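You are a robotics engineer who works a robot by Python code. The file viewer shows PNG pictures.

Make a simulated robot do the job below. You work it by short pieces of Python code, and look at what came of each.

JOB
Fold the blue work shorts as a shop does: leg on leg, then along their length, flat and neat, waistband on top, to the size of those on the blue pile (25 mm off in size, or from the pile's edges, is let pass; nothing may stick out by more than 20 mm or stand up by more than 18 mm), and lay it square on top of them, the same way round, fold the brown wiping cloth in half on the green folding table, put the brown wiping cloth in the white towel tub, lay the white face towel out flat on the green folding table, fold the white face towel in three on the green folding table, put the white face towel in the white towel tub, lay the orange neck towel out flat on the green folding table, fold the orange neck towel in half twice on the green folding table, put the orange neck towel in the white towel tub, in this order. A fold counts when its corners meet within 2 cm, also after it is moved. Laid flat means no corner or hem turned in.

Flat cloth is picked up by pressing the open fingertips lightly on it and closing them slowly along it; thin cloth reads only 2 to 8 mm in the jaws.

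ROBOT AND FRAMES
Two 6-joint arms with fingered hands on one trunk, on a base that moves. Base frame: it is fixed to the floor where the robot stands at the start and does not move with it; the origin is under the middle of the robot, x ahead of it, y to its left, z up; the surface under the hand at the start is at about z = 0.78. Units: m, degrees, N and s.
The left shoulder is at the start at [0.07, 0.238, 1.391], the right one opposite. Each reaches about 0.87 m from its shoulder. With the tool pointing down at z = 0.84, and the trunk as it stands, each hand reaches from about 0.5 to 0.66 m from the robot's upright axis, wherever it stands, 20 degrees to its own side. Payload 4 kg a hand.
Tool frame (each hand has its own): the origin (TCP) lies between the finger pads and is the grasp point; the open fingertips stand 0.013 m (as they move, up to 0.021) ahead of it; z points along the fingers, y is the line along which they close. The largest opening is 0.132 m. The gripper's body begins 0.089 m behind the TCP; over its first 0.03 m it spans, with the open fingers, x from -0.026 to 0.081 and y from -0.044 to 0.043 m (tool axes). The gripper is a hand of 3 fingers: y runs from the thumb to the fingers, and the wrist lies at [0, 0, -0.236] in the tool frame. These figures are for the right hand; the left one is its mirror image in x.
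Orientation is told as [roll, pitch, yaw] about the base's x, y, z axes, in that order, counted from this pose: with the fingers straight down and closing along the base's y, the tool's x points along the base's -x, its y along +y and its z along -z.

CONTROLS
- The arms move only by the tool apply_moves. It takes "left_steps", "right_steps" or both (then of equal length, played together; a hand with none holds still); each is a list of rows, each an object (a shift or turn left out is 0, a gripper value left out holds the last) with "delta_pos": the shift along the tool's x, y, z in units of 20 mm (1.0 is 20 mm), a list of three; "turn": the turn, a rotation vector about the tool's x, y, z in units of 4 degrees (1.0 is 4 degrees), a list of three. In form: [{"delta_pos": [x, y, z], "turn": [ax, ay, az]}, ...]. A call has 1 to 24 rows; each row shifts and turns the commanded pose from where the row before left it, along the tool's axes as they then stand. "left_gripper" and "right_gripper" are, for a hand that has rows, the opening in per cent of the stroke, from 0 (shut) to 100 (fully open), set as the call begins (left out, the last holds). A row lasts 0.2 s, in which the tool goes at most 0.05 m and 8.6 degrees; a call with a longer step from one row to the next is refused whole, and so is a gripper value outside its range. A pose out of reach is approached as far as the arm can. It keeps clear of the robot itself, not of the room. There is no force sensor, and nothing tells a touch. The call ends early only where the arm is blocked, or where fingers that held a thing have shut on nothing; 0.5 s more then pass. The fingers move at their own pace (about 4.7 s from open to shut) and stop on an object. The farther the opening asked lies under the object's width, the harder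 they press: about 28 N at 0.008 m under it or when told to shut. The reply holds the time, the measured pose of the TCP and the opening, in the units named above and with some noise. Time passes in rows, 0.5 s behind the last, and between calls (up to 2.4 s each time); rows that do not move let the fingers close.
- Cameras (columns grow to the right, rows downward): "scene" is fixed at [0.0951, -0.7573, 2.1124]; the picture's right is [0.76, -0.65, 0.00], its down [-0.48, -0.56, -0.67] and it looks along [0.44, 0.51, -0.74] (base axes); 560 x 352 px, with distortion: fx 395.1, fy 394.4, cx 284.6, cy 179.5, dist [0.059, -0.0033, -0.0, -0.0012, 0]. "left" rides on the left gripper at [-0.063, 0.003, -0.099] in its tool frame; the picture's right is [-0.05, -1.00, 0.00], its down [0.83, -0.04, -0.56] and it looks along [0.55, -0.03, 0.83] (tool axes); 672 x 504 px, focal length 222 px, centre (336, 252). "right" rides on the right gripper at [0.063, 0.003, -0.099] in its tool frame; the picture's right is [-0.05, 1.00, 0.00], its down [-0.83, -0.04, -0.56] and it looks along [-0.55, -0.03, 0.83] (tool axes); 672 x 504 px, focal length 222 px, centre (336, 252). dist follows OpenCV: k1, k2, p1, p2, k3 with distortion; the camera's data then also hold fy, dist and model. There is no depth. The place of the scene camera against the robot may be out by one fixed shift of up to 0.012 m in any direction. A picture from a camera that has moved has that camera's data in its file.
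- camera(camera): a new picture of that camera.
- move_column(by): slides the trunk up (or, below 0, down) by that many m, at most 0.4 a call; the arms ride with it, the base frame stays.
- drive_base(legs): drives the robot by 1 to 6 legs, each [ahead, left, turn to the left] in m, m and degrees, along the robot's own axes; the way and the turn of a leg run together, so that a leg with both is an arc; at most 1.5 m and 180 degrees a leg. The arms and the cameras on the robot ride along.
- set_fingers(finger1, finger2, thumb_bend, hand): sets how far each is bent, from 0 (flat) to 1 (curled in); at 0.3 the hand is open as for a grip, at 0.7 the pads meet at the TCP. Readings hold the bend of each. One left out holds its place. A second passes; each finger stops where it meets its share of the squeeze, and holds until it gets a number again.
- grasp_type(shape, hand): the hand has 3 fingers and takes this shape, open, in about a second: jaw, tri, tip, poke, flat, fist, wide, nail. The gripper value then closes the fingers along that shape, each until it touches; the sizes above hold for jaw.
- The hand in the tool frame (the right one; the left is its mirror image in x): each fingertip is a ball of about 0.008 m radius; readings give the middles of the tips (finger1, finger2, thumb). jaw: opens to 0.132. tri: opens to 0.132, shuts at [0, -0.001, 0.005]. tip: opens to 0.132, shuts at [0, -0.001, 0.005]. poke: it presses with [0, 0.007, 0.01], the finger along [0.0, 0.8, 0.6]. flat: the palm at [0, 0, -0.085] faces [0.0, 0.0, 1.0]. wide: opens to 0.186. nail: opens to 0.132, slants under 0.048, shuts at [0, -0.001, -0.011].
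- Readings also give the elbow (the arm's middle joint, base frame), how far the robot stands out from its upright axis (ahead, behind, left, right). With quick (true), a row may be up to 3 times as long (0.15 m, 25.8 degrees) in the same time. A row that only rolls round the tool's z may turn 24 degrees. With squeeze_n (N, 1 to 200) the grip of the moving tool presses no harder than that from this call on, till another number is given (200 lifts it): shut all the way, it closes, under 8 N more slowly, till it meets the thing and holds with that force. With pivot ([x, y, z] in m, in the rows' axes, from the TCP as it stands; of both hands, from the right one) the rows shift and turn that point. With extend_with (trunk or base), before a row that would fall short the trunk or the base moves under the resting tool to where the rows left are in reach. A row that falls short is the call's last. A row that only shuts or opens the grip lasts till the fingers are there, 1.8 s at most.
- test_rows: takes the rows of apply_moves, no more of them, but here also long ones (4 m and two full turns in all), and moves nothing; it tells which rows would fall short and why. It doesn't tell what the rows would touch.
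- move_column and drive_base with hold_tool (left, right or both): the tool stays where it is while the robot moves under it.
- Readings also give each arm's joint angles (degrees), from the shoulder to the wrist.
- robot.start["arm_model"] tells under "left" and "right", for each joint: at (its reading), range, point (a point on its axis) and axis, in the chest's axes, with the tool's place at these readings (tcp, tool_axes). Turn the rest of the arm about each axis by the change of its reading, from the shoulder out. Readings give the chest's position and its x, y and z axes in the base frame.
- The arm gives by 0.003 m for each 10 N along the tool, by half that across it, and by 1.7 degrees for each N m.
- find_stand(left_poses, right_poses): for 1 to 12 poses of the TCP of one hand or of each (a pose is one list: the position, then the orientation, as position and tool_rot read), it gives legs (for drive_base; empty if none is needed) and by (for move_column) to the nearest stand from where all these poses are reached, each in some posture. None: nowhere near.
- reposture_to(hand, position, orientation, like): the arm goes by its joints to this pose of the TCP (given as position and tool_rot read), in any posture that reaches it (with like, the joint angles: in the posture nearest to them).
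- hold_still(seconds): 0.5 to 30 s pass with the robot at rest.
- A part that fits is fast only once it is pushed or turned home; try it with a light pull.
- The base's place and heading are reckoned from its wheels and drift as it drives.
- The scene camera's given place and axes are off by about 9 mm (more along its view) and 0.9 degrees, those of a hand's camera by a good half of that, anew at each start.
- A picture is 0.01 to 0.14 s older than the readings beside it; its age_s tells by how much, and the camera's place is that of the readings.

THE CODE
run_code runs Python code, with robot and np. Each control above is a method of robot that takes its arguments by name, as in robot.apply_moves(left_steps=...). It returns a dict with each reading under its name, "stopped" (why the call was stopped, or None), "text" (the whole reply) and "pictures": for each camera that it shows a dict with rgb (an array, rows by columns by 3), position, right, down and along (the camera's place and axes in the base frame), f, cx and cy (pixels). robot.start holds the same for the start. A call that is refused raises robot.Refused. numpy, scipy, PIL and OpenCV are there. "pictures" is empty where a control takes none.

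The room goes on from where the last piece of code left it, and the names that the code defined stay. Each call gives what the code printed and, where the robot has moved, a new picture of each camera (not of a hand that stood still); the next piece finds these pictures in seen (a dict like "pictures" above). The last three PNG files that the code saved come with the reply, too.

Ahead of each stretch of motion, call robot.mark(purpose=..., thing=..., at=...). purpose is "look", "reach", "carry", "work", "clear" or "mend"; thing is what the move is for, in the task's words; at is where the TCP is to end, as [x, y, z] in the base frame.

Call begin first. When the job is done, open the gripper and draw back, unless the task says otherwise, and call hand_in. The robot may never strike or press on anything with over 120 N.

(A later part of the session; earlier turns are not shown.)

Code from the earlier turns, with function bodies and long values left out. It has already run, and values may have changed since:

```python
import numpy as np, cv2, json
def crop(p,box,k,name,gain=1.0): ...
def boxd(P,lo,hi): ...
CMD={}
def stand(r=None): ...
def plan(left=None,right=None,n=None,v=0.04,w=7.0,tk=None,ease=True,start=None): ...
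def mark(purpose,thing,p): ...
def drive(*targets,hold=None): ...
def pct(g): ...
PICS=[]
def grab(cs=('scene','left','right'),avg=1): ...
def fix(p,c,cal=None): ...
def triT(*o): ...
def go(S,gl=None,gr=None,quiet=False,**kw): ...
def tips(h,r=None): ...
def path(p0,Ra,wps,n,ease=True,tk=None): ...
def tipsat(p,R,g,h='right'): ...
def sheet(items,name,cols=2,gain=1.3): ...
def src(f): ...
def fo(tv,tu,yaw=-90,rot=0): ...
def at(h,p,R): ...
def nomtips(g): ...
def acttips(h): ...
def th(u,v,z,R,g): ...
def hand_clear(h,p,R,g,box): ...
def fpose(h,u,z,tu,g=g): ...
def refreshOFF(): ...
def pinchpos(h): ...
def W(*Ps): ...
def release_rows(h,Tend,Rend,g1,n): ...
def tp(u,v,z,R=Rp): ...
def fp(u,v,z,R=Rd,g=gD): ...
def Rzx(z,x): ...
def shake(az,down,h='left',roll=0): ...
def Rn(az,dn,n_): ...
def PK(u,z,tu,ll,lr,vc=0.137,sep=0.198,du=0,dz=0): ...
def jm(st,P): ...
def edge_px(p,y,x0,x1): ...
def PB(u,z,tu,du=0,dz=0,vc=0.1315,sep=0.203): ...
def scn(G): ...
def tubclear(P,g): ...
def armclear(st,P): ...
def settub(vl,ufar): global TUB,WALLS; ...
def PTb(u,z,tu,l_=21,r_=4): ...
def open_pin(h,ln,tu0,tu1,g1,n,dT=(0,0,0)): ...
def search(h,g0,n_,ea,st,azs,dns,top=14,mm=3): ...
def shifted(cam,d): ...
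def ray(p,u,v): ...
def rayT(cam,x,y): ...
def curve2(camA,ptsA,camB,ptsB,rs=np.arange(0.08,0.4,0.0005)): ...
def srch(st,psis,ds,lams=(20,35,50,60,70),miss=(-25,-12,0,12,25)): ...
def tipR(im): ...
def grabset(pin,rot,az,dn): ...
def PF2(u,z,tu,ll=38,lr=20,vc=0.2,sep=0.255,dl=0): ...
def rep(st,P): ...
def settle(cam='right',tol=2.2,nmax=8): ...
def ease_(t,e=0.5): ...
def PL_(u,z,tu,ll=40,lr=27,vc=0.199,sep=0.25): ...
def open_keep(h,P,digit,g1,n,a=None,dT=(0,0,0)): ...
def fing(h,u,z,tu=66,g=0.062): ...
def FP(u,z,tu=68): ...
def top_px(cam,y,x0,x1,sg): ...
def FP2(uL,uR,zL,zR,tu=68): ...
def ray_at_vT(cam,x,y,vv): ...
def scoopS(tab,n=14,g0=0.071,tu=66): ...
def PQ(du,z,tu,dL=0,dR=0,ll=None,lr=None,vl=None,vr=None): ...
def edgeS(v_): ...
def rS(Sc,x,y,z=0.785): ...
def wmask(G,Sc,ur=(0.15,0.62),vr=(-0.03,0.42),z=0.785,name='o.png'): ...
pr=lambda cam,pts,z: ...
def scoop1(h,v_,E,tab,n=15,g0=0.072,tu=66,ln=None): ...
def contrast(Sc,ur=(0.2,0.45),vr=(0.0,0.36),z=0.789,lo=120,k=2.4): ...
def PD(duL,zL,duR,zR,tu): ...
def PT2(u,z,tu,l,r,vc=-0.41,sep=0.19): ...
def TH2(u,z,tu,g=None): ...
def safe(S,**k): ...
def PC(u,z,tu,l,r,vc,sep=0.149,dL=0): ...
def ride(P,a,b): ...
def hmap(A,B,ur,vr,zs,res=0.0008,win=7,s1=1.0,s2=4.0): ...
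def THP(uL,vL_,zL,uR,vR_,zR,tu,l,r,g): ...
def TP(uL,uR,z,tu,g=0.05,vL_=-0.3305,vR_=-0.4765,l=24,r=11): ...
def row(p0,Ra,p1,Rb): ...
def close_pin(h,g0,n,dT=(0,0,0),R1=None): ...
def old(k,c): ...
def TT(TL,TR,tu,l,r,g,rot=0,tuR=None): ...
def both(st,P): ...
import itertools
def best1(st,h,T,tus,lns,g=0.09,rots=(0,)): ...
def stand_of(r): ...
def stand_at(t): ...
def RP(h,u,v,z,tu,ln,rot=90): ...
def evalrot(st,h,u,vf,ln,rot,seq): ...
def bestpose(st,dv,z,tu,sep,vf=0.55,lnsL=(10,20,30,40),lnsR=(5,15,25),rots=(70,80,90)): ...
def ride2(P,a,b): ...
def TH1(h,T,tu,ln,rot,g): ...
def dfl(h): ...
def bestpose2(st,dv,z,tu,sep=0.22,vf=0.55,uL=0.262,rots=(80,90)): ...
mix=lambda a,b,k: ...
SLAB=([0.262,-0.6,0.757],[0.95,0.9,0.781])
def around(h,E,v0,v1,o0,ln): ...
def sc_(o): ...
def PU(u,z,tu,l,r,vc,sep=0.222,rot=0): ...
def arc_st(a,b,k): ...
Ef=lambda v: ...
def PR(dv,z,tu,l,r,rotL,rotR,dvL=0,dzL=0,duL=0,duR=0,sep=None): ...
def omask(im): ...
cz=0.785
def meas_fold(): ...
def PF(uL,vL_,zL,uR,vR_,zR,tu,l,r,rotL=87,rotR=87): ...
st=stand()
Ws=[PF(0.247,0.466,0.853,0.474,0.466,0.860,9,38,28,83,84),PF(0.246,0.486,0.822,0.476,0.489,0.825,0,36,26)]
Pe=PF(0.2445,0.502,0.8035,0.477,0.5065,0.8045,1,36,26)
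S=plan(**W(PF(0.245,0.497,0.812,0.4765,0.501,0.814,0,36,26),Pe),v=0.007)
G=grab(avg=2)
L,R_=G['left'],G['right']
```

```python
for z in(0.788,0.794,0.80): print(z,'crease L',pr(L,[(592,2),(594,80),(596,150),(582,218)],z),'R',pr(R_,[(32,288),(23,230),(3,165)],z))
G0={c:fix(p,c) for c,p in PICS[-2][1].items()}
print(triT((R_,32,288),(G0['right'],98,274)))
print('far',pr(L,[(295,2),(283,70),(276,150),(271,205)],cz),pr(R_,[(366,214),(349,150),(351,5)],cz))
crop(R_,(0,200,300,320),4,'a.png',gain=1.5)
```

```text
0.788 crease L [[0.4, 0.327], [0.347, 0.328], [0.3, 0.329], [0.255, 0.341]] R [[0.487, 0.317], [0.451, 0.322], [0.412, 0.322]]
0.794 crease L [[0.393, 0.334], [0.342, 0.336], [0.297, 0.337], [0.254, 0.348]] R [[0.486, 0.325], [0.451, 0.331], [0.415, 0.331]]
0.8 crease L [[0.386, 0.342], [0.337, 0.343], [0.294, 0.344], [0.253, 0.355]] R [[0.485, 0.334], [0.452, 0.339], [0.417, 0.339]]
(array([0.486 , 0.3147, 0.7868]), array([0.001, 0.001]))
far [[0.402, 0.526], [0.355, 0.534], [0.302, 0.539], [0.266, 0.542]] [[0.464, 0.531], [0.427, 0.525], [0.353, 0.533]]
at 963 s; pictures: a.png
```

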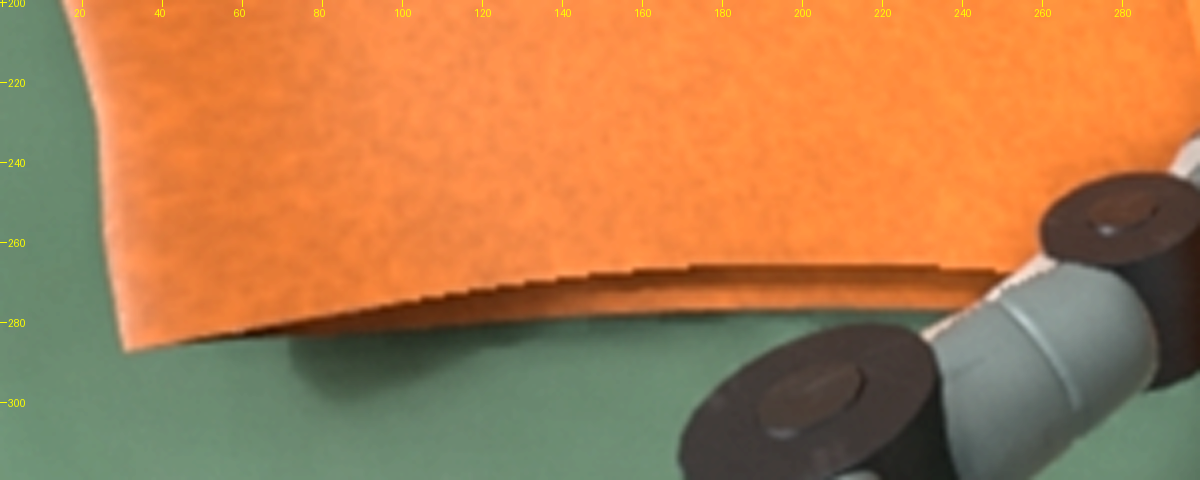

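```python
def open_pin2(h,ln,tu0,tu1,g1,n,rot,dT=(0,0,0),P=None):
    p,R=CMD[h] if P is None else P; a=acttips(h); T0=p+R@a[2]; rows=[]
    for i in range(n):
        g=min(g1,0.0056*max(0,i-0.2)); k=min(1,g/0.03); tt=a+(nomtips(0.03)-a)*k if g<0.03 else nomtips(g)
        Ri=fo(ln,tu0+(tu1-tu0)*g/g1,rot=rot); rows.append((T0+np.array(dT)*g/g1-Ri@tt[2],Ri))
    return rows
Pe=PF(0.2465,0.503,0.803,0.479,0.5095,0.804,2,36,26)
S0=plan(**W(Pe),n=2); 
S={'left':open_pin2('left',-36,2,17,0.05,10,87,P=Pe['left']),'right':open_pin2('right',26,2,17,0.05,10,87,P=Pe['right'])}
for h in S:
    p,R=S[h][-1]; ln=-36 if h=='left' else 26
    S[h]+=path(p,R,[(p+[0,-0.004,0.022],fo(ln,19,rot=86)),(p+[0,-0.02,0.07],fo(ln,22,rot=85))],5)
safe({h:S0[h]+S[h] for h in S})
r=go(S0,quiet=True)
mark('clear','orange neck towel',S['right'][-1][0])
r=go(S,gl=pct(0.062),gr=pct(0.062))
G=grab(avg=3); L,R_=G['left'],G['right']; Sc=scn(G); meas_fold()
```

```text
rows 17 tight: {'right j2': (8.015, 16), 'left j2': (9.426, 16)}
every row is in reach
left at [0.2446 0.5084 0.8857] off cmd mm [ 0.1  0.4 -0.6] gap 0.0624 bend [0.51, 0.51, 0.51] q [-3.9, -0.5, 0.0, 124.9, 23.8, -86.6, 23.2]
right at [0.4826 0.5118 0.8872] off cmd mm [ 0.1 -0.  -0. ] gap 0.0621 bend [0.51, 0.51, 0.51] q [33.8, -6.1, 0.0, 77.0, 27.4, -99.5, -19.5]
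stand [ 0.124  0.014 60.3    1.249] clock 968.8 stopped None
at 969 s; pictures: scene, right, left, a.png
```

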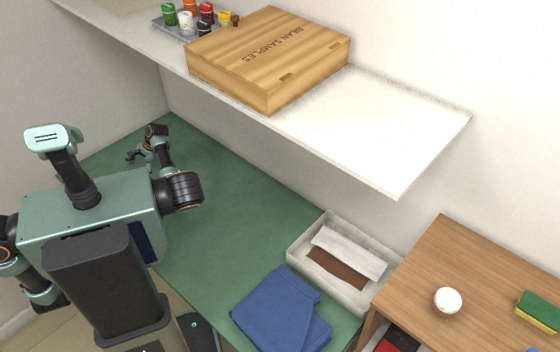

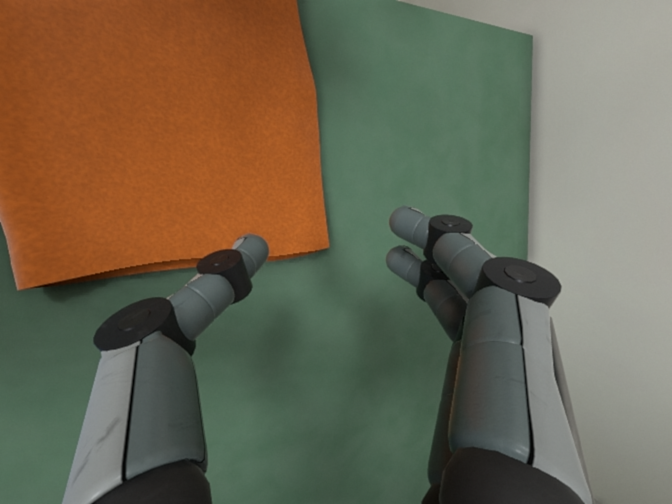

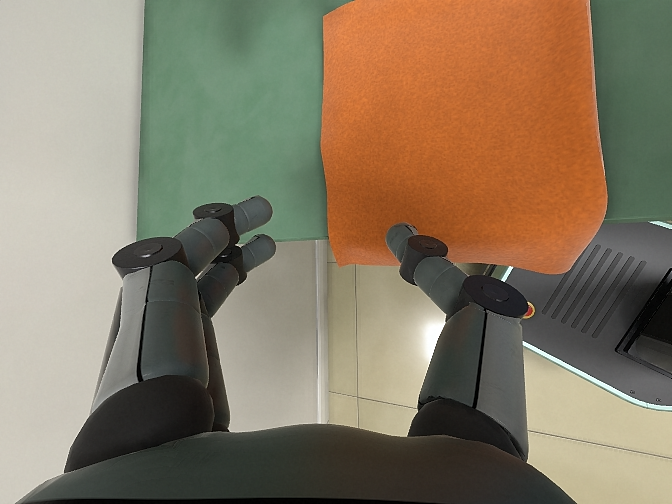

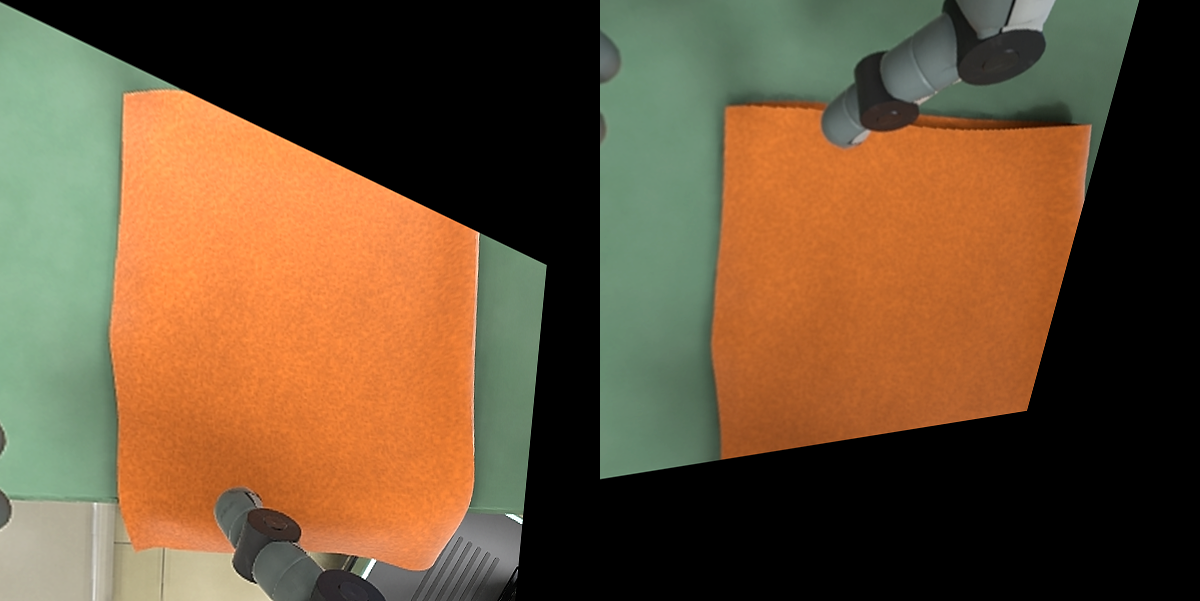

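```python
print('top corner',triT((L,323,16),(R_,329,248)),pr(L,[(323,16)],0.788),pr(R_,[(329,248)],0.788),'crease',pr(R_,[(17,290)],0.79),pr(L,[(603,200),(590,2)],0.79),'hem',pr(L,[(321,150),(328,238)],0.788))
gE=0.062; oE=(27,27,84)
W1=[TH1('right',[0.472,0.425,0.825],*oE,gE),TH1('right',[0.471,0.415,0.803],*oE,gE)]
S1=plan(right=W1,v=0.025); Pp=TH1('right',[0.471,0.415,0.7935],*oE,gE); Pd=TH1('right',[0.4715,0.404,0.7935],*oE,gE); Pu=TH1('right',[0.4715,0.404,0.815],*oE,gE)
Sq=S1['right']+path(*W1[-1],[Pp],2,ease=False)+[Pp]+path(*Pp,[Pd],4)+[Pd]
S={'right':Sq+path(*Pd,[Pu,TH1('right',[0.475,0.43,0.865],24,27,84,gE)],5)}; safe(S)
mark('work','orange neck towel',Pd[0])
r=go({'right':Sq},quiet=True); dfl('right')
r=go({'right':S['right'][len(Sq):]},quiet=True)
G=grab(avg=3); L,R_=G['left'],G['right']; Sc=scn(G); meas_fold()
```

```text
top corner (array([0.4966, 0.5432, 0.7904]), array([0.0002, 0.0002])) [[0.5, 0.544]] [[0.497, 0.544]] crease [[0.485, 0.329]] [[0.268, 0.341], [0.414, 0.336]] hem [[0.352, 0.552], [0.259, 0.548]]
rows 18 tight: {'right j2': (7.35, 2)}
every row is in reach
right dp [0.  1.3 1.1] tips [[0.4673, 0.4743, 0.8333], [0.4889, 0.4762, 0.8244], [0.4722, 0.4069, 0.7956]] bend [0.51, 0.51, 0.52] thumb tool [-0.0003, -0.0376, 0.0036]
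at 973 s; pictures: scene, right, a.png
```

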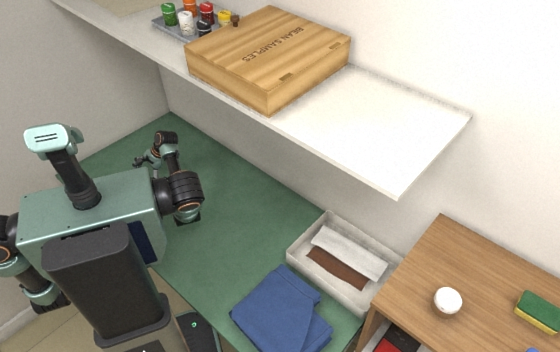

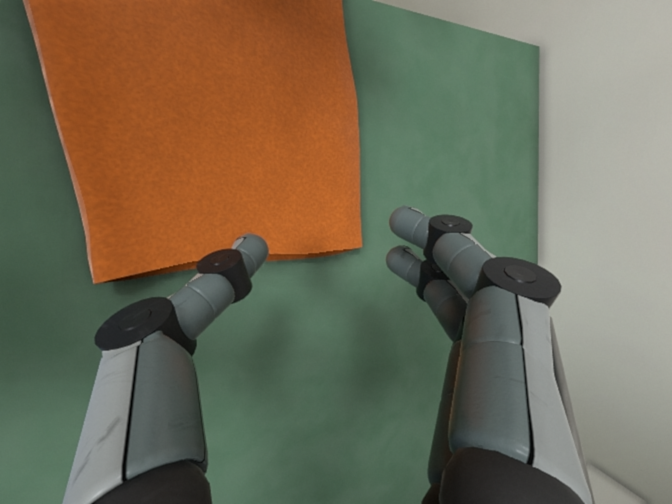

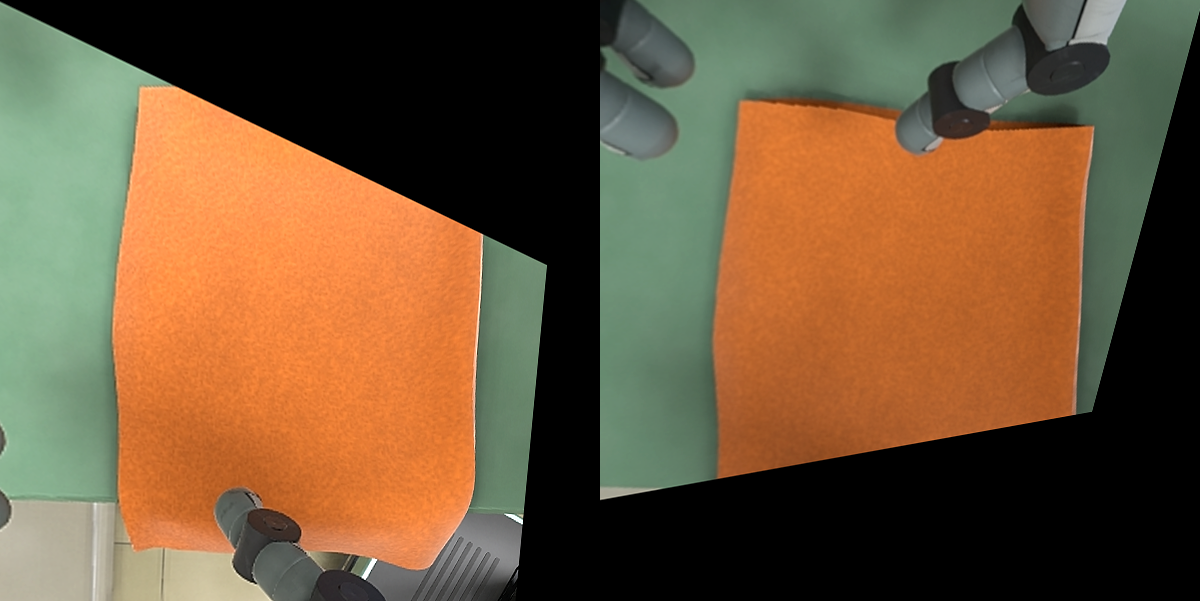

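```python
print('top corner',pr(R_,[(362,247)],0.789),'crease',pr(R_,[(94,283)],0.79),'hem',pr(R_,[(359,180),(358,100),(343,5)],0.789))
crop(R_,(260,190,400,290),8,'a.png',gain=1.6); crop(L,(300,180,620,300),4,'b.png',gain=1.2)
```

```text
top corner [[0.5, 0.534]] crease [[0.484, 0.327]] hem [[0.433, 0.541], [0.359, 0.552], [0.281, 0.548]]
at 973 s; pictures: a.png, b.png
```

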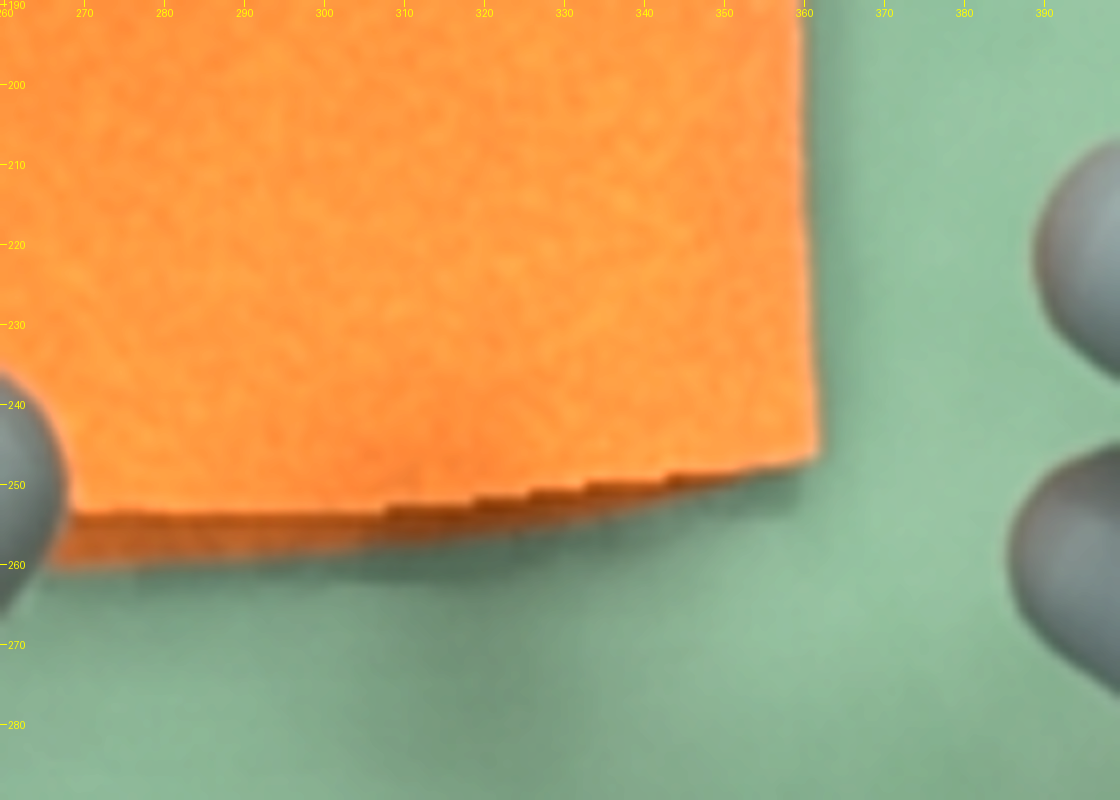

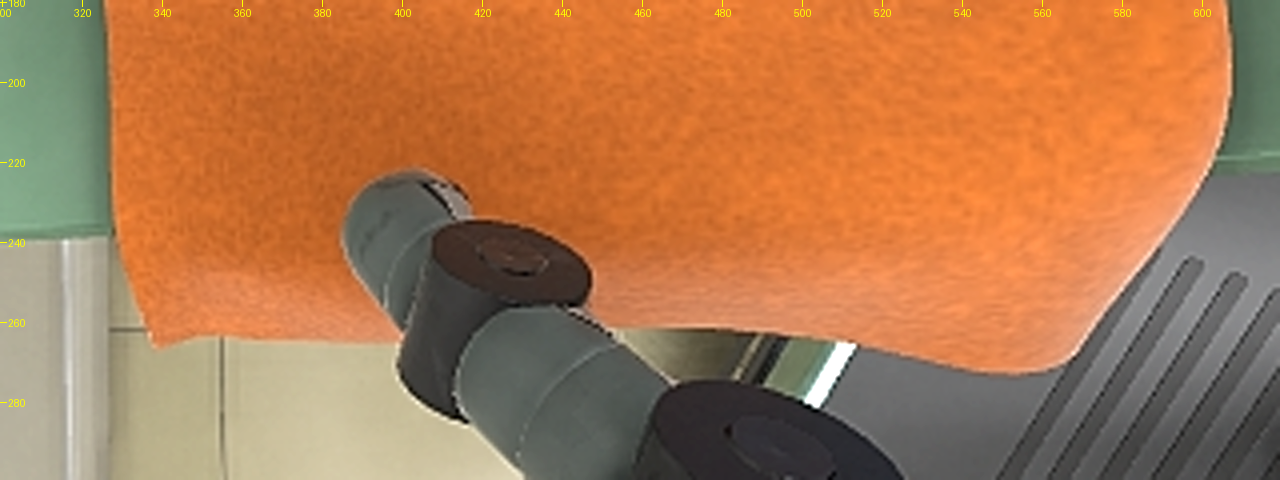

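```python
def P2_(du,z,tu,l,r,vc=0.44,sep=0.155,E=0.258):
    return {'left':(np.array([E+du,vc+sep/2,z])-fo(-l,tu)@[0,0,0.005],fo(-l,tu)),'right':(np.array([E+du,vc-sep/2,z])-fo(r,tu)@[0,0,0.005],fo(r,tu))}
seq2=[(-0.03,0.765,66),(-0.02,0.785,66),(-0.075,0.85,52),(-0.075,0.905,40),(-0.02,0.90,26),(0.035,0.86,13),(0.062,0.812,2)]
out=[]
for ub,tz,ln in itertools.product((-0.25,-0.29,-0.33),(1.16,1.2,1.24,1.28),(32,36,40)):
    st=np.array([ub,0.44,0,tz]); o=[both(st,P2_(*p,ln,ln)) for p in seq2]
    out.append((round(min(sc_(x) for x in o),3),[ub,tz,ln],[None if x is None else (x[0],x[1][1:5],x[2]) for x in o]))
out.sort(key=lambda x:-x[0]); print(*out[:8],sep='\n')
```

```text
(0.026, [-0.33, 1.2, 40], [(8.6, 'left', 0.093), (8.6, 'left', 0.093), (7.9, 'left', 0.093), (7.7, 'left', 0.093), (8.6, 'left', 0.093), (13.5, 'left', 0.093), (17.1, 'left', 0.093)])
(0.026, [-0.33, 1.24, 40], [(8.8, 'left', 0.093), (8.7, 'left', 0.093), (8.2, 'left', 0.093), (7.9, 'left', 0.093), (8.5, 'left', 0.093), (13.0, 'left', 0.093), (12.8, 'left', 0.093)])
(0.025, [-0.29, 1.28, 40], [(8.8, 'left', 0.093), (8.8, 'left', 0.093), (7.5, 'ches', 0.082), (7.8, 'ches', 0.084), (8.4, 'left', 0.093), (10.1, 'left', 0.093), (14.6, 'left', 0.093)])
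(0.025, [-0.33, 1.16, 40], [(8.5, 'left', 0.093), (8.4, 'left', 0.093), (7.7, 'left', 0.093), (7.5, 'left', 0.093), (9.7, 'left', 0.093), (14.1, 'left', 0.093), (17.1, 'left', 0.093)])
(0.024, [-0.29, 1.2, 40], [(8.5, 'left', 0.093), (8.5, 'left', 0.093), (7.6, 'ches', 0.064), (7.2, 'ches', 0.092), (8.1, 'left', 0.093), (11.2, 'left', 0.093), (14.3, 'left', 0.093)])
(0.024, [-0.29, 1.24, 40], [(8.7, 'left', 0.093), (8.6, 'left', 0.093), (7.2, 'ches', 0.07), (7.5, 'ches', 0.086), (8.2, 'left', 0.093), (10.5, 'left', 0.093), (14.3, 'left', 0.093)])
(0.023, [-0.25, 1.24, 40], [(7.9, 'left', 0.093), (7.8, 'left', 0.093), (6.9, 'ches', 0.046), (7.0, 'ches', 0.055), (7.9, 'left', 0.093), (8.6, 'left', 0.093), (11.6, 'left', 0.093)])
(0.022, [-0.25, 1.28, 40], [(8.7, 'left', 0.093), (8.7, 'left', 0.093), (7.3, 'ches', 0.061), (6.7, 'ches', 0.054), (8.1, 'left', 0.093), (8.7, 'left', 0.093), (11.6, 'left', 0.093)])
at 973 s; pictures: none, as the robot has not moved
```

```python
tgt=np.array([-0.32,0.44,0,1.249]); st0=stand()
for k in(0.1,0.3,0.6,1):
    st=arc_st(st0,tgt,k); P=ride2({h:CMD[h] for h in CMD},st0,st); print(st.round(3),both(st,P),[P[h][0].round(3).tolist() for h in P])
mark('reach','orange neck towel',[0.23,0.36,0.78])
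r=drive(tgt[:3])
G=grab(avg=3); L,R_=G['left'],G['right']; Sc=scn(G)
crop(G['scene'],(70,150,190,270),8,'b.png',gain=1.2)
```

```text
[ 0.062  0.033 54.27   1.249] (8.2, 'lchest', 0.1) [[0.234, 0.511, 0.886], [0.464, 0.443, 0.884]]
[-0.054  0.088 42.21   1.249] (8.2, 'lchest', 0.1) [[0.214, 0.52, 0.886], [0.425, 0.406, 0.884]]
[-0.2    0.214 24.12   1.249] (8.2, 'lchest', 0.1) [[0.189, 0.542, 0.886], [0.354, 0.367, 0.884]]
[-0.32   0.44   0.     1.249] (8.2, 'lleftwall', 0.093) [[0.169, 0.58, 0.886], [0.248, 0.353, 0.884]]
legs [[-0.178, 0.619, -60.3]] took 3.7
left at [0.1811 0.5696 0.8859] off cmd mm [0. 0. 0.] gap 0.0624 bend [0.51, 0.51, 0.51] q [-3.9, -0.4, 0.0, 124.9, 23.9, -86.6, 23.2]
right at [0.2651 0.3441 0.8839] off cmd mm [0. 0. 0.] gap 0.0624 bend [0.51, 0.51, 0.51] q [24.7, -2.9, 0.0, 90.4, 32.0, -101.9, -18.0]
stand [-0.305  0.418  1.6    1.249] clock 977.0 stopped None
['cut short: leg 1']
at 977 s; pictures: scene, right, left, b.png
```

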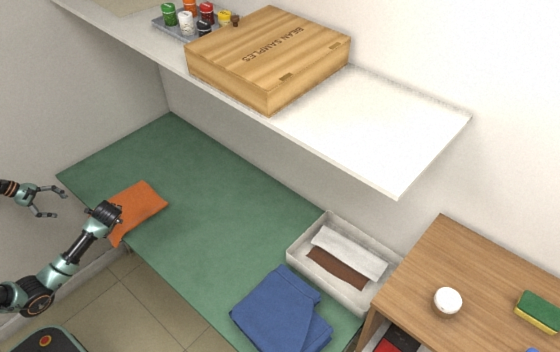

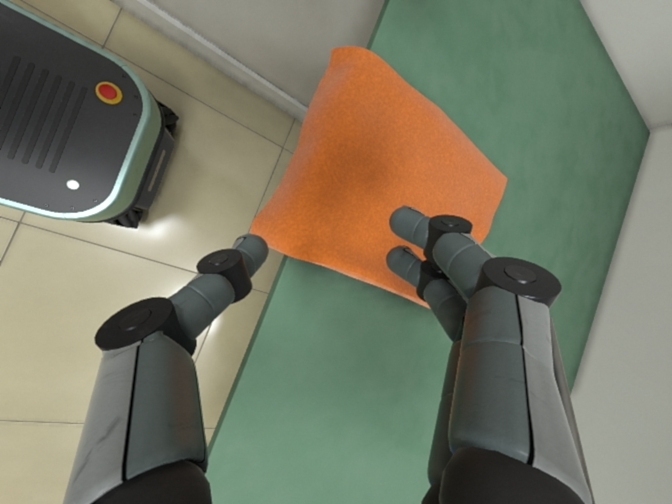

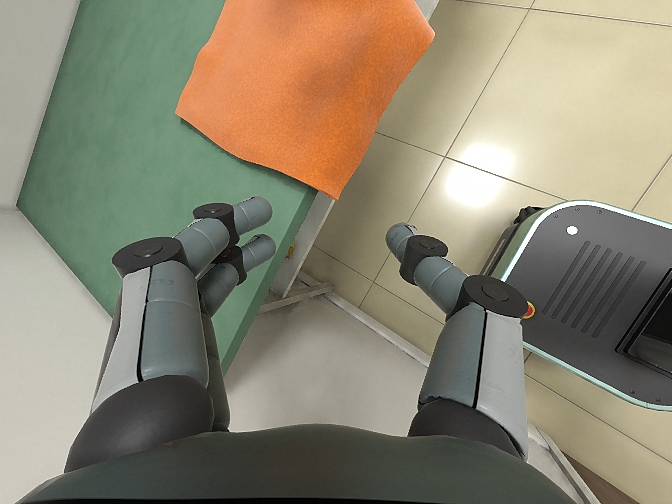

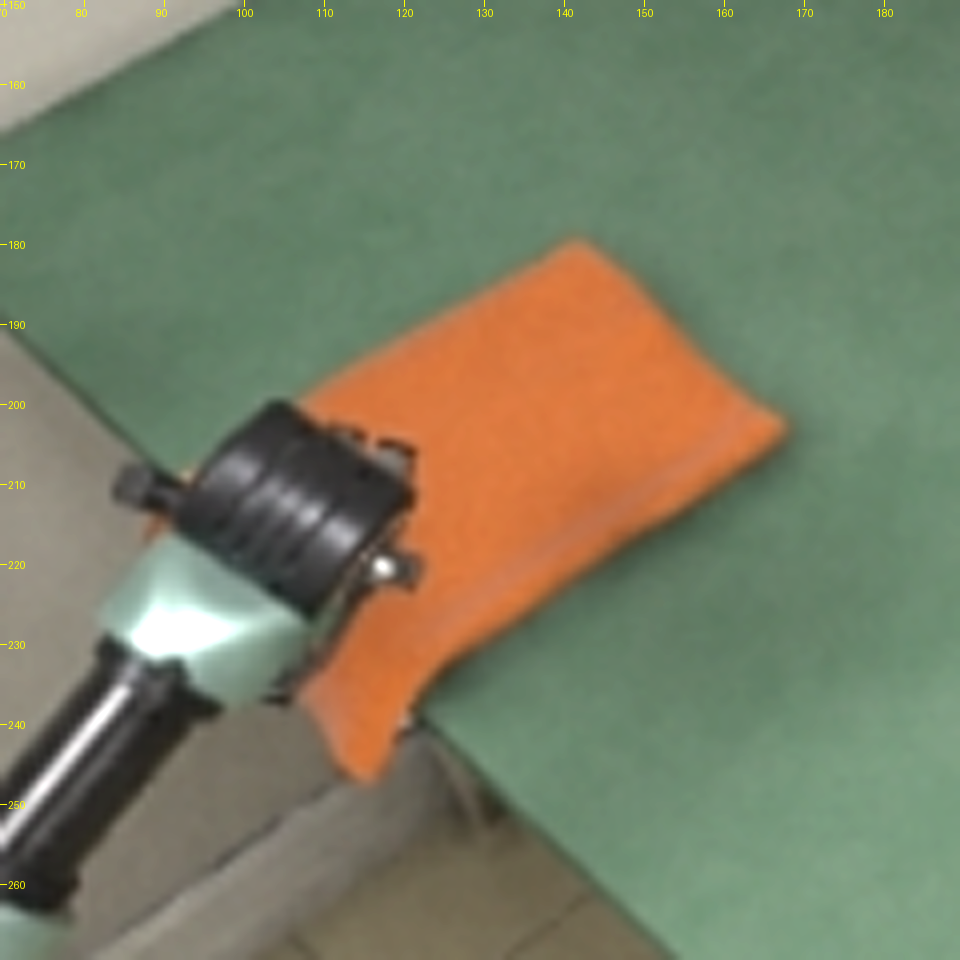

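```python
crop(L,(165,90,365,220),6,'a.png',gain=1.25); crop(R_,(240,30,520,320),3.5,'b.png',gain=1.5)
print('far-left',triT((L,176,112),(R_,507,180)),'near-left',triT((L,336,198),(R_,335,49)),'near-right',triT((L,434,38),(R_,252,228)))
print('edge',pr(L,[(222,366),(270,275),(310,200),(420,5)],0.781),pr(R_,[(388,2),(370,45),(283,260),(245,355),(210,440)],0.781))
print('crease',pr(R_,[(290,257),(350,278),(428,307)],0.79),'hem',pr(L,[(176,112),(235,155),(315,185)],0.789),'far',pr(L,[(200,55),(222,2)],0.789),pr(R_,[(495,215),(482,245)],0.789))
```

```text
far-left (array([0.5087, 0.5254, 0.7918]), array([0.0005, 0.0005])) near-left (array([0.2419, 0.5372, 0.7711]), array([0.0008, 0.0008])) near-right (array([0.23  , 0.3446, 0.7543]), array([0.0007, 0.0007]))
edge [[0.276, 0.781], [0.27, 0.649], [0.265, 0.552], [0.248, 0.341]] [[0.272, 0.605], [0.27, 0.555], [0.264, 0.326], [0.262, 0.234], [0.259, 0.155]]
crease [[0.267, 0.331], [0.332, 0.331], [0.446, 0.328]] hem [[0.515, 0.525], [0.382, 0.544], [0.263, 0.536]] far [[0.51, 0.443], [0.506, 0.372]] [[0.511, 0.475], [0.505, 0.429]]
at 977 s; pictures: a.png, b.png
```

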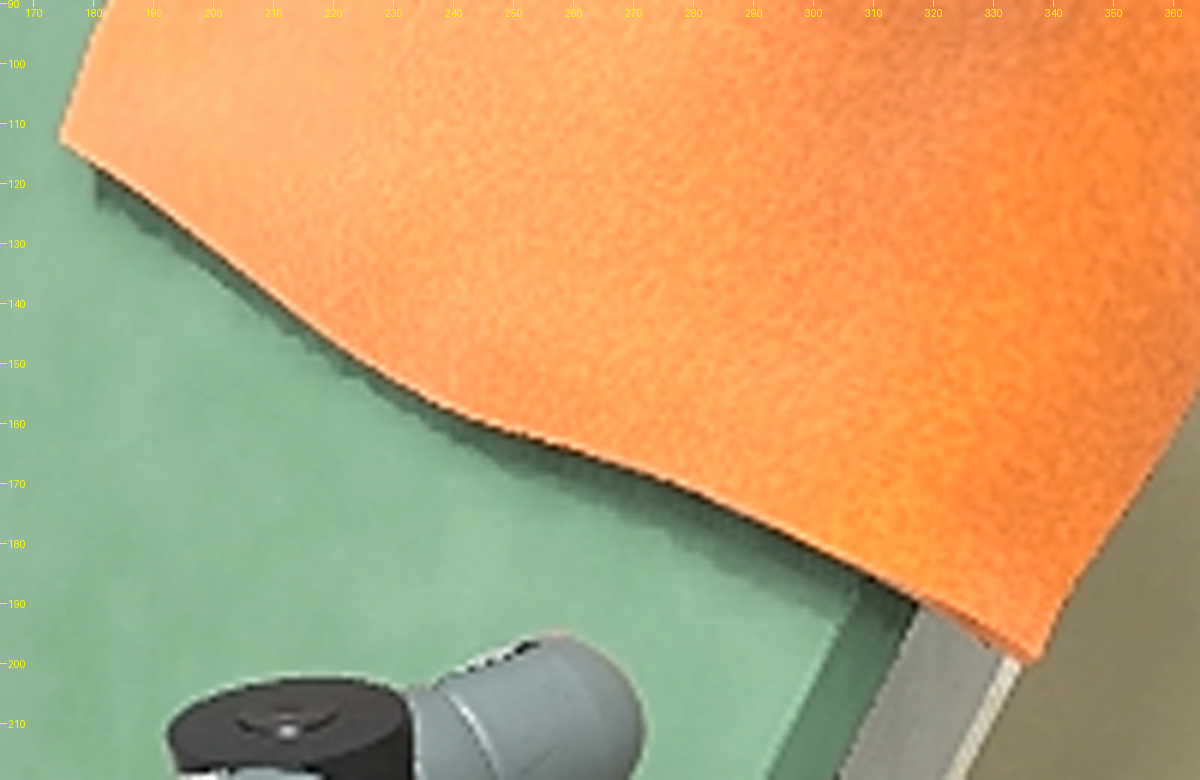

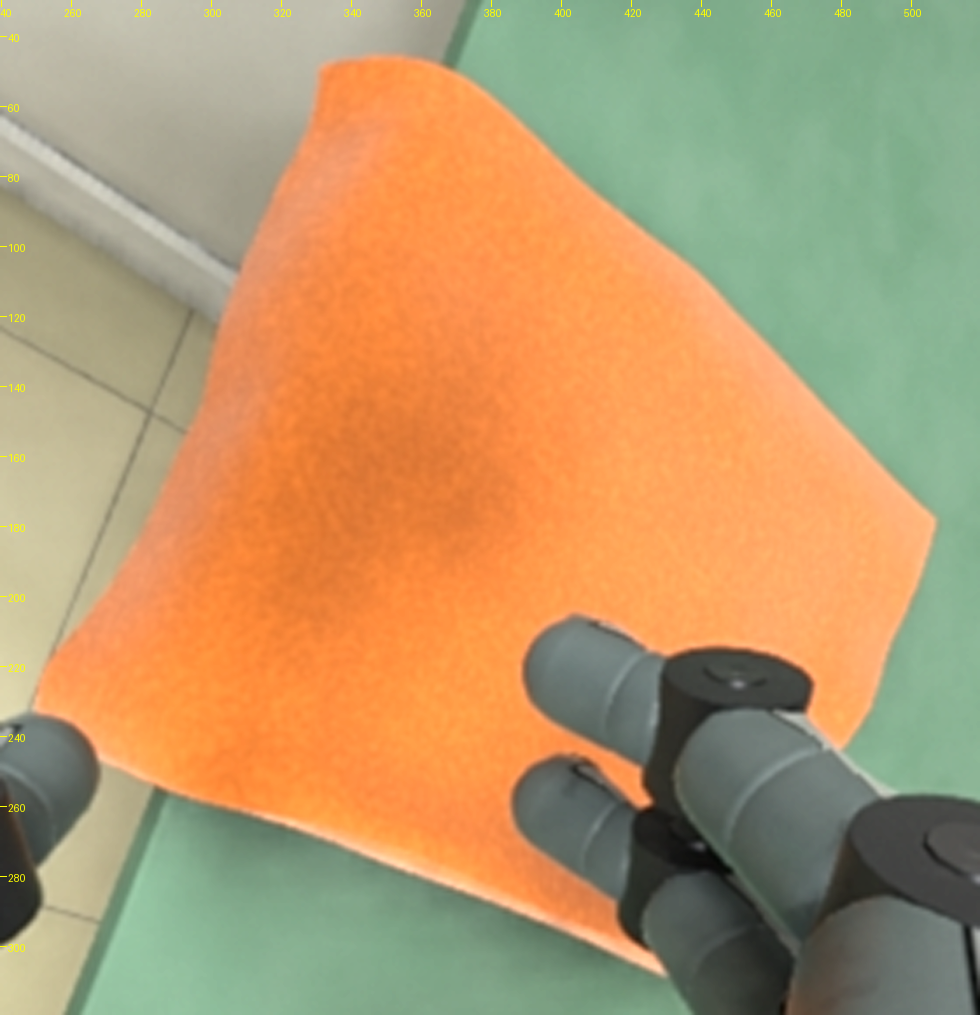

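```python
EL,ER=0.269,0.265; LL,LR=35,35; g_=0.08; vL,vR=0.512,0.363
WL=[TH1('left',[0.17,0.54,0.80],42,35,12,0.075),TH1('left',[0.195,0.518,0.738],61,35,2,g_),TH1('left',[EL-0.042,vL,0.722],66,LL,0,g_)]
WR=[TH1('right',[0.195,0.352,0.815],42,32,12,0.075),TH1('right',[0.19,0.361,0.74],61,35,2,g_),TH1('right',[ER-0.045,vR,0.720],66,LR,0,g_)]
S=plan(left=WL,right=WR,v=0.028); safe(S)
print([round(min(hand_clear(h,*P,0.08,SLAB) for P in S[h]),4) for h in S],[tipsat(*S[h][-1],g_).round(3).tolist() for h in S])
CLOTH=([0.222,0.33,0.742],[0.52,0.55,0.806]); print([[round(float(boxd(tipsat(*P,0.075),*CLOTH).min()),3) for P in S[h]] for h in S])
```

```text
rows 11 tight: {'left j2': (6.834, 6), 'right j2': (3.999, 10)}
every row is in reach
[0.0257, 0.0245] [[[0.273, 0.521, 0.807], [0.261, 0.502, 0.812], [0.227, 0.512, 0.722]], [[0.254, 0.373, 0.81], [0.266, 0.354, 0.805], [0.22, 0.363, 0.72]]]
[[0.091, 0.082, 0.071, 0.06, 0.05, 0.036, 0.024, 0.014, 0.006, 0.001, -0.002], [0.051, 0.044, 0.037, 0.03, 0.028, 0.031, 0.03, 0.016, 0.007, 0.0, -0.004]]
at 977 s; pictures: scene
```

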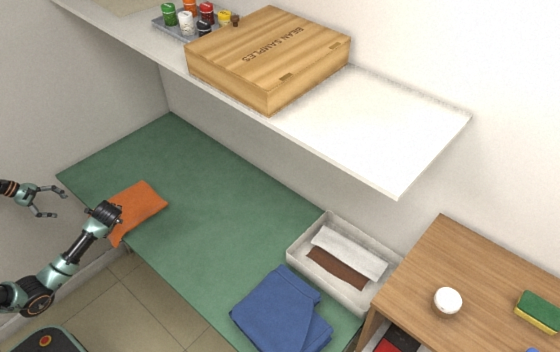

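```python
g_=0.088
WL=[TH1('left',[0.17,0.54,0.80],42,35,12,0.075),TH1('left',[0.195,0.518,0.738],61,35,2,g_),TH1('left',[EL-0.04,vL,0.724],66,LL,0,g_)]
WR=[TH1('right',[0.195,0.352,0.815],42,32,12,0.075),TH1('right',[0.19,0.361,0.74],61,35,2,g_),TH1('right',[ER-0.045,vR,0.721],66,LR,0,g_)]
S=plan(left=WL,right=WR,v=0.028); safe(S)
mark('reach','orange neck towel',S['right'][-1][0])
r=go(S,gl=pct(g_),gr=pct(g_))
G=grab(avg=3); L,R_=G['left'],G['right']; Sc=scn(G)
crop(L,(220,150,420,320),5,'a.png',gain=1.25); crop(R_,(250,150,450,320),5,'b.png',gain=1.6)
```

```text
rows 11 tight: {'left j2': (6.823, 6), 'right j2': (3.936, 10)}
every row is in reach
left at [0.2469 0.5147 0.7732] off cmd mm [-0.5  0.4 -0.1] gap 0.0874 bend [0.43, 0.43, 0.44] q [-5.2, -2.5, 0.0, 87.0, 66.2, -39.0, -63.8]
right at [0.2383 0.3627 0.7702] off cmd mm [-0.1  2.  -0.1] gap 0.087 bend [0.43, 0.43, 0.45] q [-8.2, -5.8, 0.0, 89.0, 63.8, -36.5, -64.6]
stand [-0.306  0.419  1.6    1.249] clock 980.4 stopped None
at 980 s; pictures: scene, right, left, a.png, b.png
```

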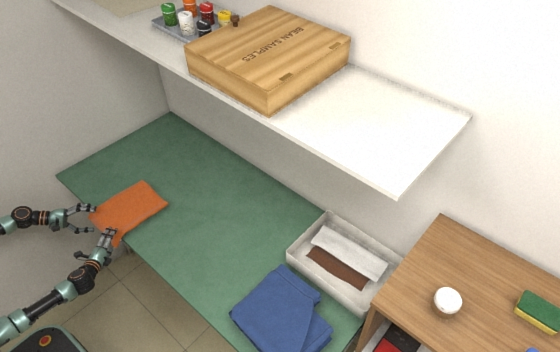

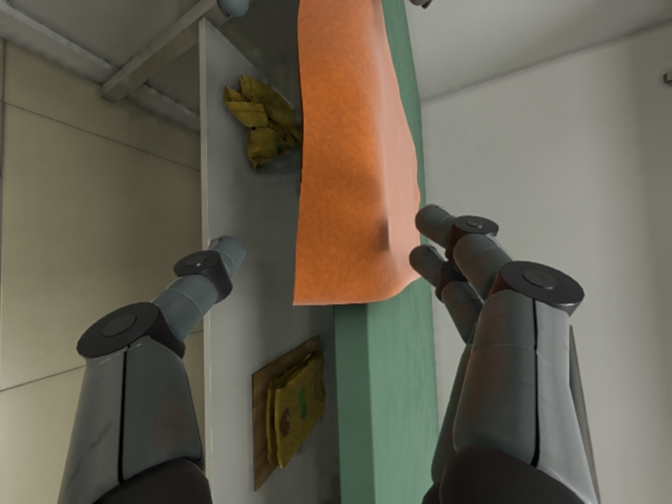

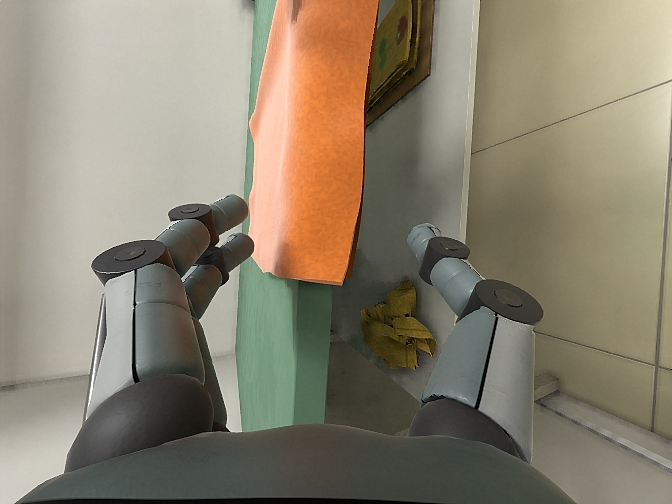

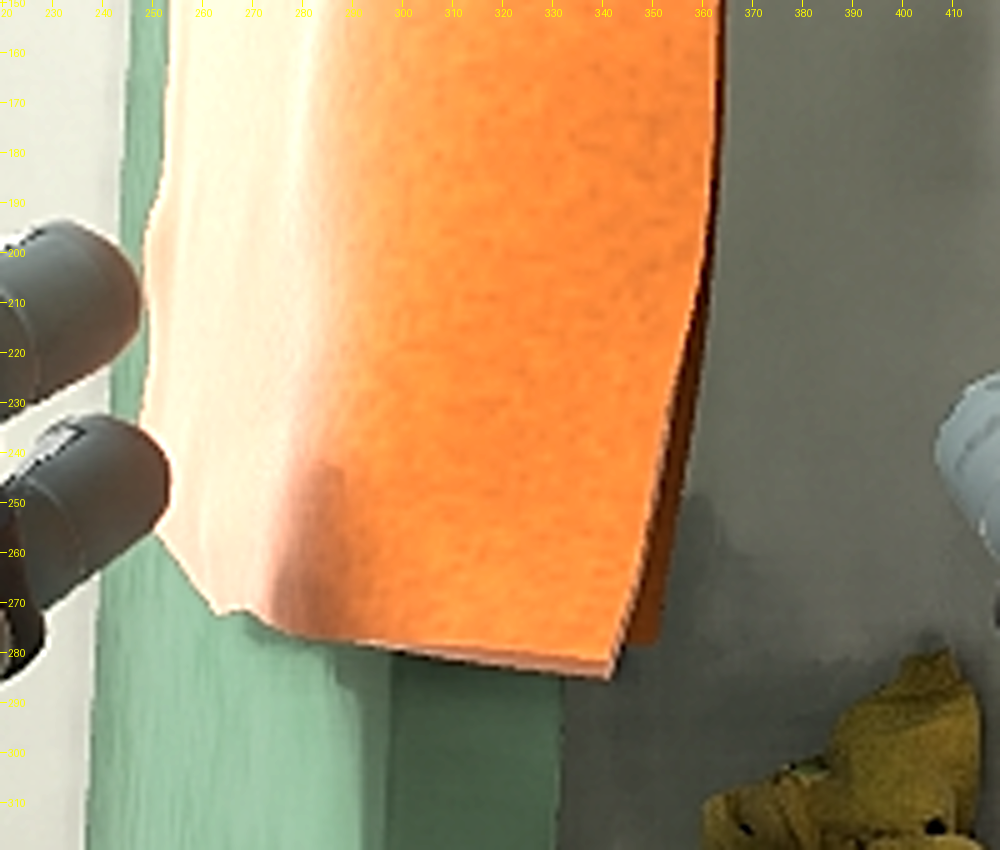

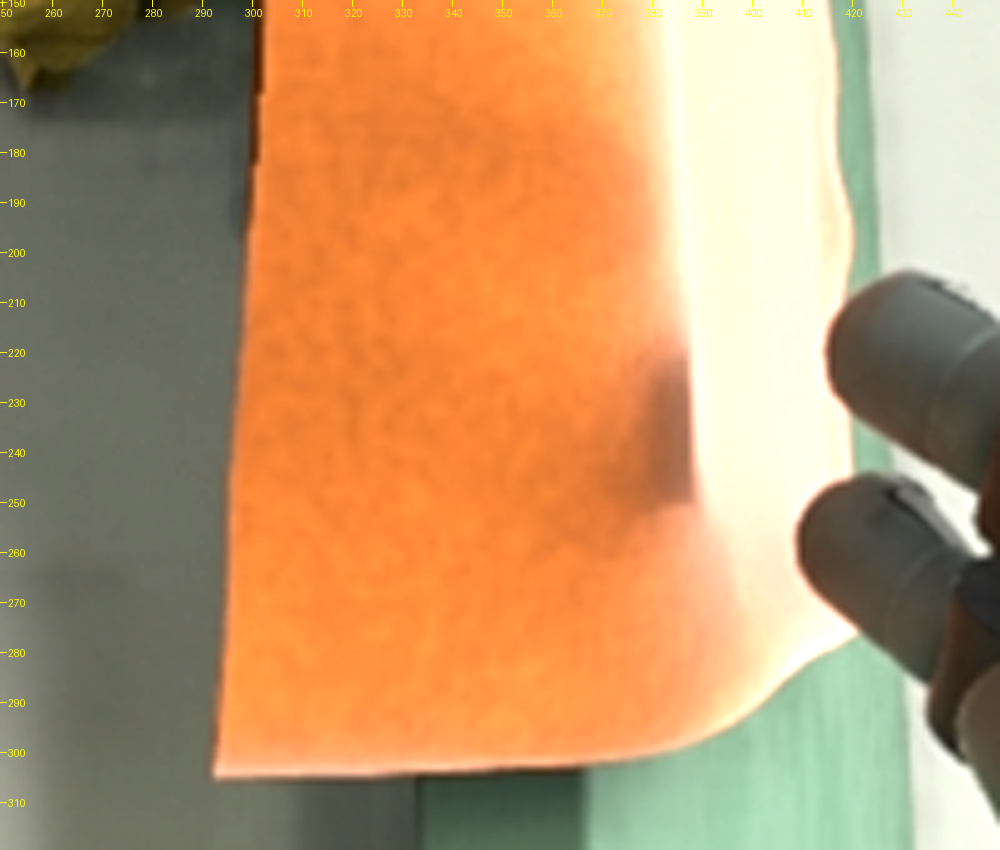

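```python
print('L bottom',pr(L,[(332,290),(330,350),(325,420)],0.757),'top',pr(L,[(297.5,285),(296,350),(293,420)],0.78))
print('R bottom',pr(R_,[(333.5,310),(337,400),(341,495)],0.757),'top',pr(R_,[(366,310),(370,400),(374,495)],0.78))
Gp={c:fix(p,c) for c,p in PICS[-2][1].items()}
print('near-left top',triT((L,342,283),(Gp['left'],337,198),(Gp['right'],333,49)),'near-right',triT((R_,293,304),(Gp['left'],434,38),(Gp['right'],251,230)))
TABL=np.array([[0.088,-0.003,0.728],[0.074,-0.005,0.738],[0.062,-0.0105,0.750],[0.05,-0.0125,0.763],[0.04,-0.013,0.774],[0.03,-0.0125,0.783],[0.018,-0.0115,0.789],[0.004,-0.011,0.791]])
TABR=np.array([[0.088,-0.003,0.724],[0.074,-0.005,0.736],[0.062,-0.0105,0.748],[0.05,-0.0135,0.761],[0.04,-0.016,0.772],[0.03,-0.019,0.780],[0.018,-0.021,0.786],[0.004,-0.022,0.788]])
```

```text
L bottom [[0.274, 0.548], [0.273, 0.587], [0.276, 0.636]] top [[0.278, 0.544], [0.275, 0.585], [0.274, 0.628]]
R bottom [[0.262, 0.327], [0.261, 0.272], [0.259, 0.216]] top [[0.258, 0.329], [0.256, 0.28], [0.254, 0.23]]
near-left top (array([0.2408, 0.5375, 0.7687]), array([0.0011, 0.0019, 0.0011])) near-right (array([0.2305, 0.3401, 0.7503]), array([0.0031, 0.0021, 0.0024]))
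at 980 s; pictures: none, as the robot has not moved
```

```python
EL,ER=0.270,0.2625; vL,vR=0.512,0.364
Pp={'left':th(EL-0.003,vL,0.726,fo(-LL,66),g_),'right':th(ER-0.003,vR,0.722,fo(LR,66),g_)}
S0=plan(**W(Pp),n=4)
S={'left':scoop1('left',vL,EL,TABL,n=18,g0=0.088),'right':scoop1('right',vR,ER,TABR,n=18,g0=0.088)}
gs=[max(0.004,0.088-0.0056*(i+0.5)) for i in range(18)]
for h,E in(('left',EL),('right',ER)):
    bx=([E,-1,0.757],[1,1,0.781]); print(h,round(min(float(boxd(tipsat(*P,g),*bx).min())-0.008 for P,g in zip(S[h],gs)),4),round(min(hand_clear(h,*P,g,bx) for P,g in zip(S[h],gs)),4),round(min(tipsat(*P,g)[:2,2].min() for P,g in zip(S[h],gs)),4))
safe({h:S0[h]+S[h] for h in S})
mark('reach','orange neck towel',S['right'][-1][0])
r=go(S0,quiet=True)
r=go(S,gl=0,gr=0); refreshOFF(); print(tips('left'),tips('right'))
G=grab(avg=3); L,R_=G['left'],G['right']; Sc=scn(G)
sheet([cv2.resize(L['rgb'][140:340,226:446],None,fx=3,fy=3,interpolation=cv2.INTER_CUBIC),cv2.resize(R_['rgb'][140:340,226:446],None,fx=3,fy=3,interpolation=cv2.INTER_CUBIC)],'a.png',gain=1.2)
```

```text
left 0.0034 0.0131 0.8061
right 0.0043 0.0141 0.8031
rows 22 tight: {'left j2': (6.853, 16), 'right j2': (3.488, 16)}
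every row is in reach
left at [0.2596 0.5141 0.8016] off cmd mm [-0.7 -0.2 -0.3] gap 0.0 bend [0.71, 0.71, 0.7] q [-3.9, -2.8, 0.0, 91.0, 60.3, -41.3, -56.6]
right at [0.2412 0.3626 0.7987] off cmd mm [-0.6  0.9 -0.2] gap 0.0 bend [0.71, 0.7, 0.68] q [-8.8, -6.4, 0.0, 94.8, 57.5, -39.1, -57.3]
stand [-0.306  0.419  1.6    1.249] clock 986.4 stopped None
[[0.2598 0.501  0.8081]
 [0.2719 0.5204 0.8021]
 [0.2588 0.5111 0.7889]] [[0.2407 0.3753 0.8042]
 [0.2546 0.3557 0.7988]
 [0.2393 0.3651 0.7844]]
at 987 s; pictures: scene, right, left, a.png
```

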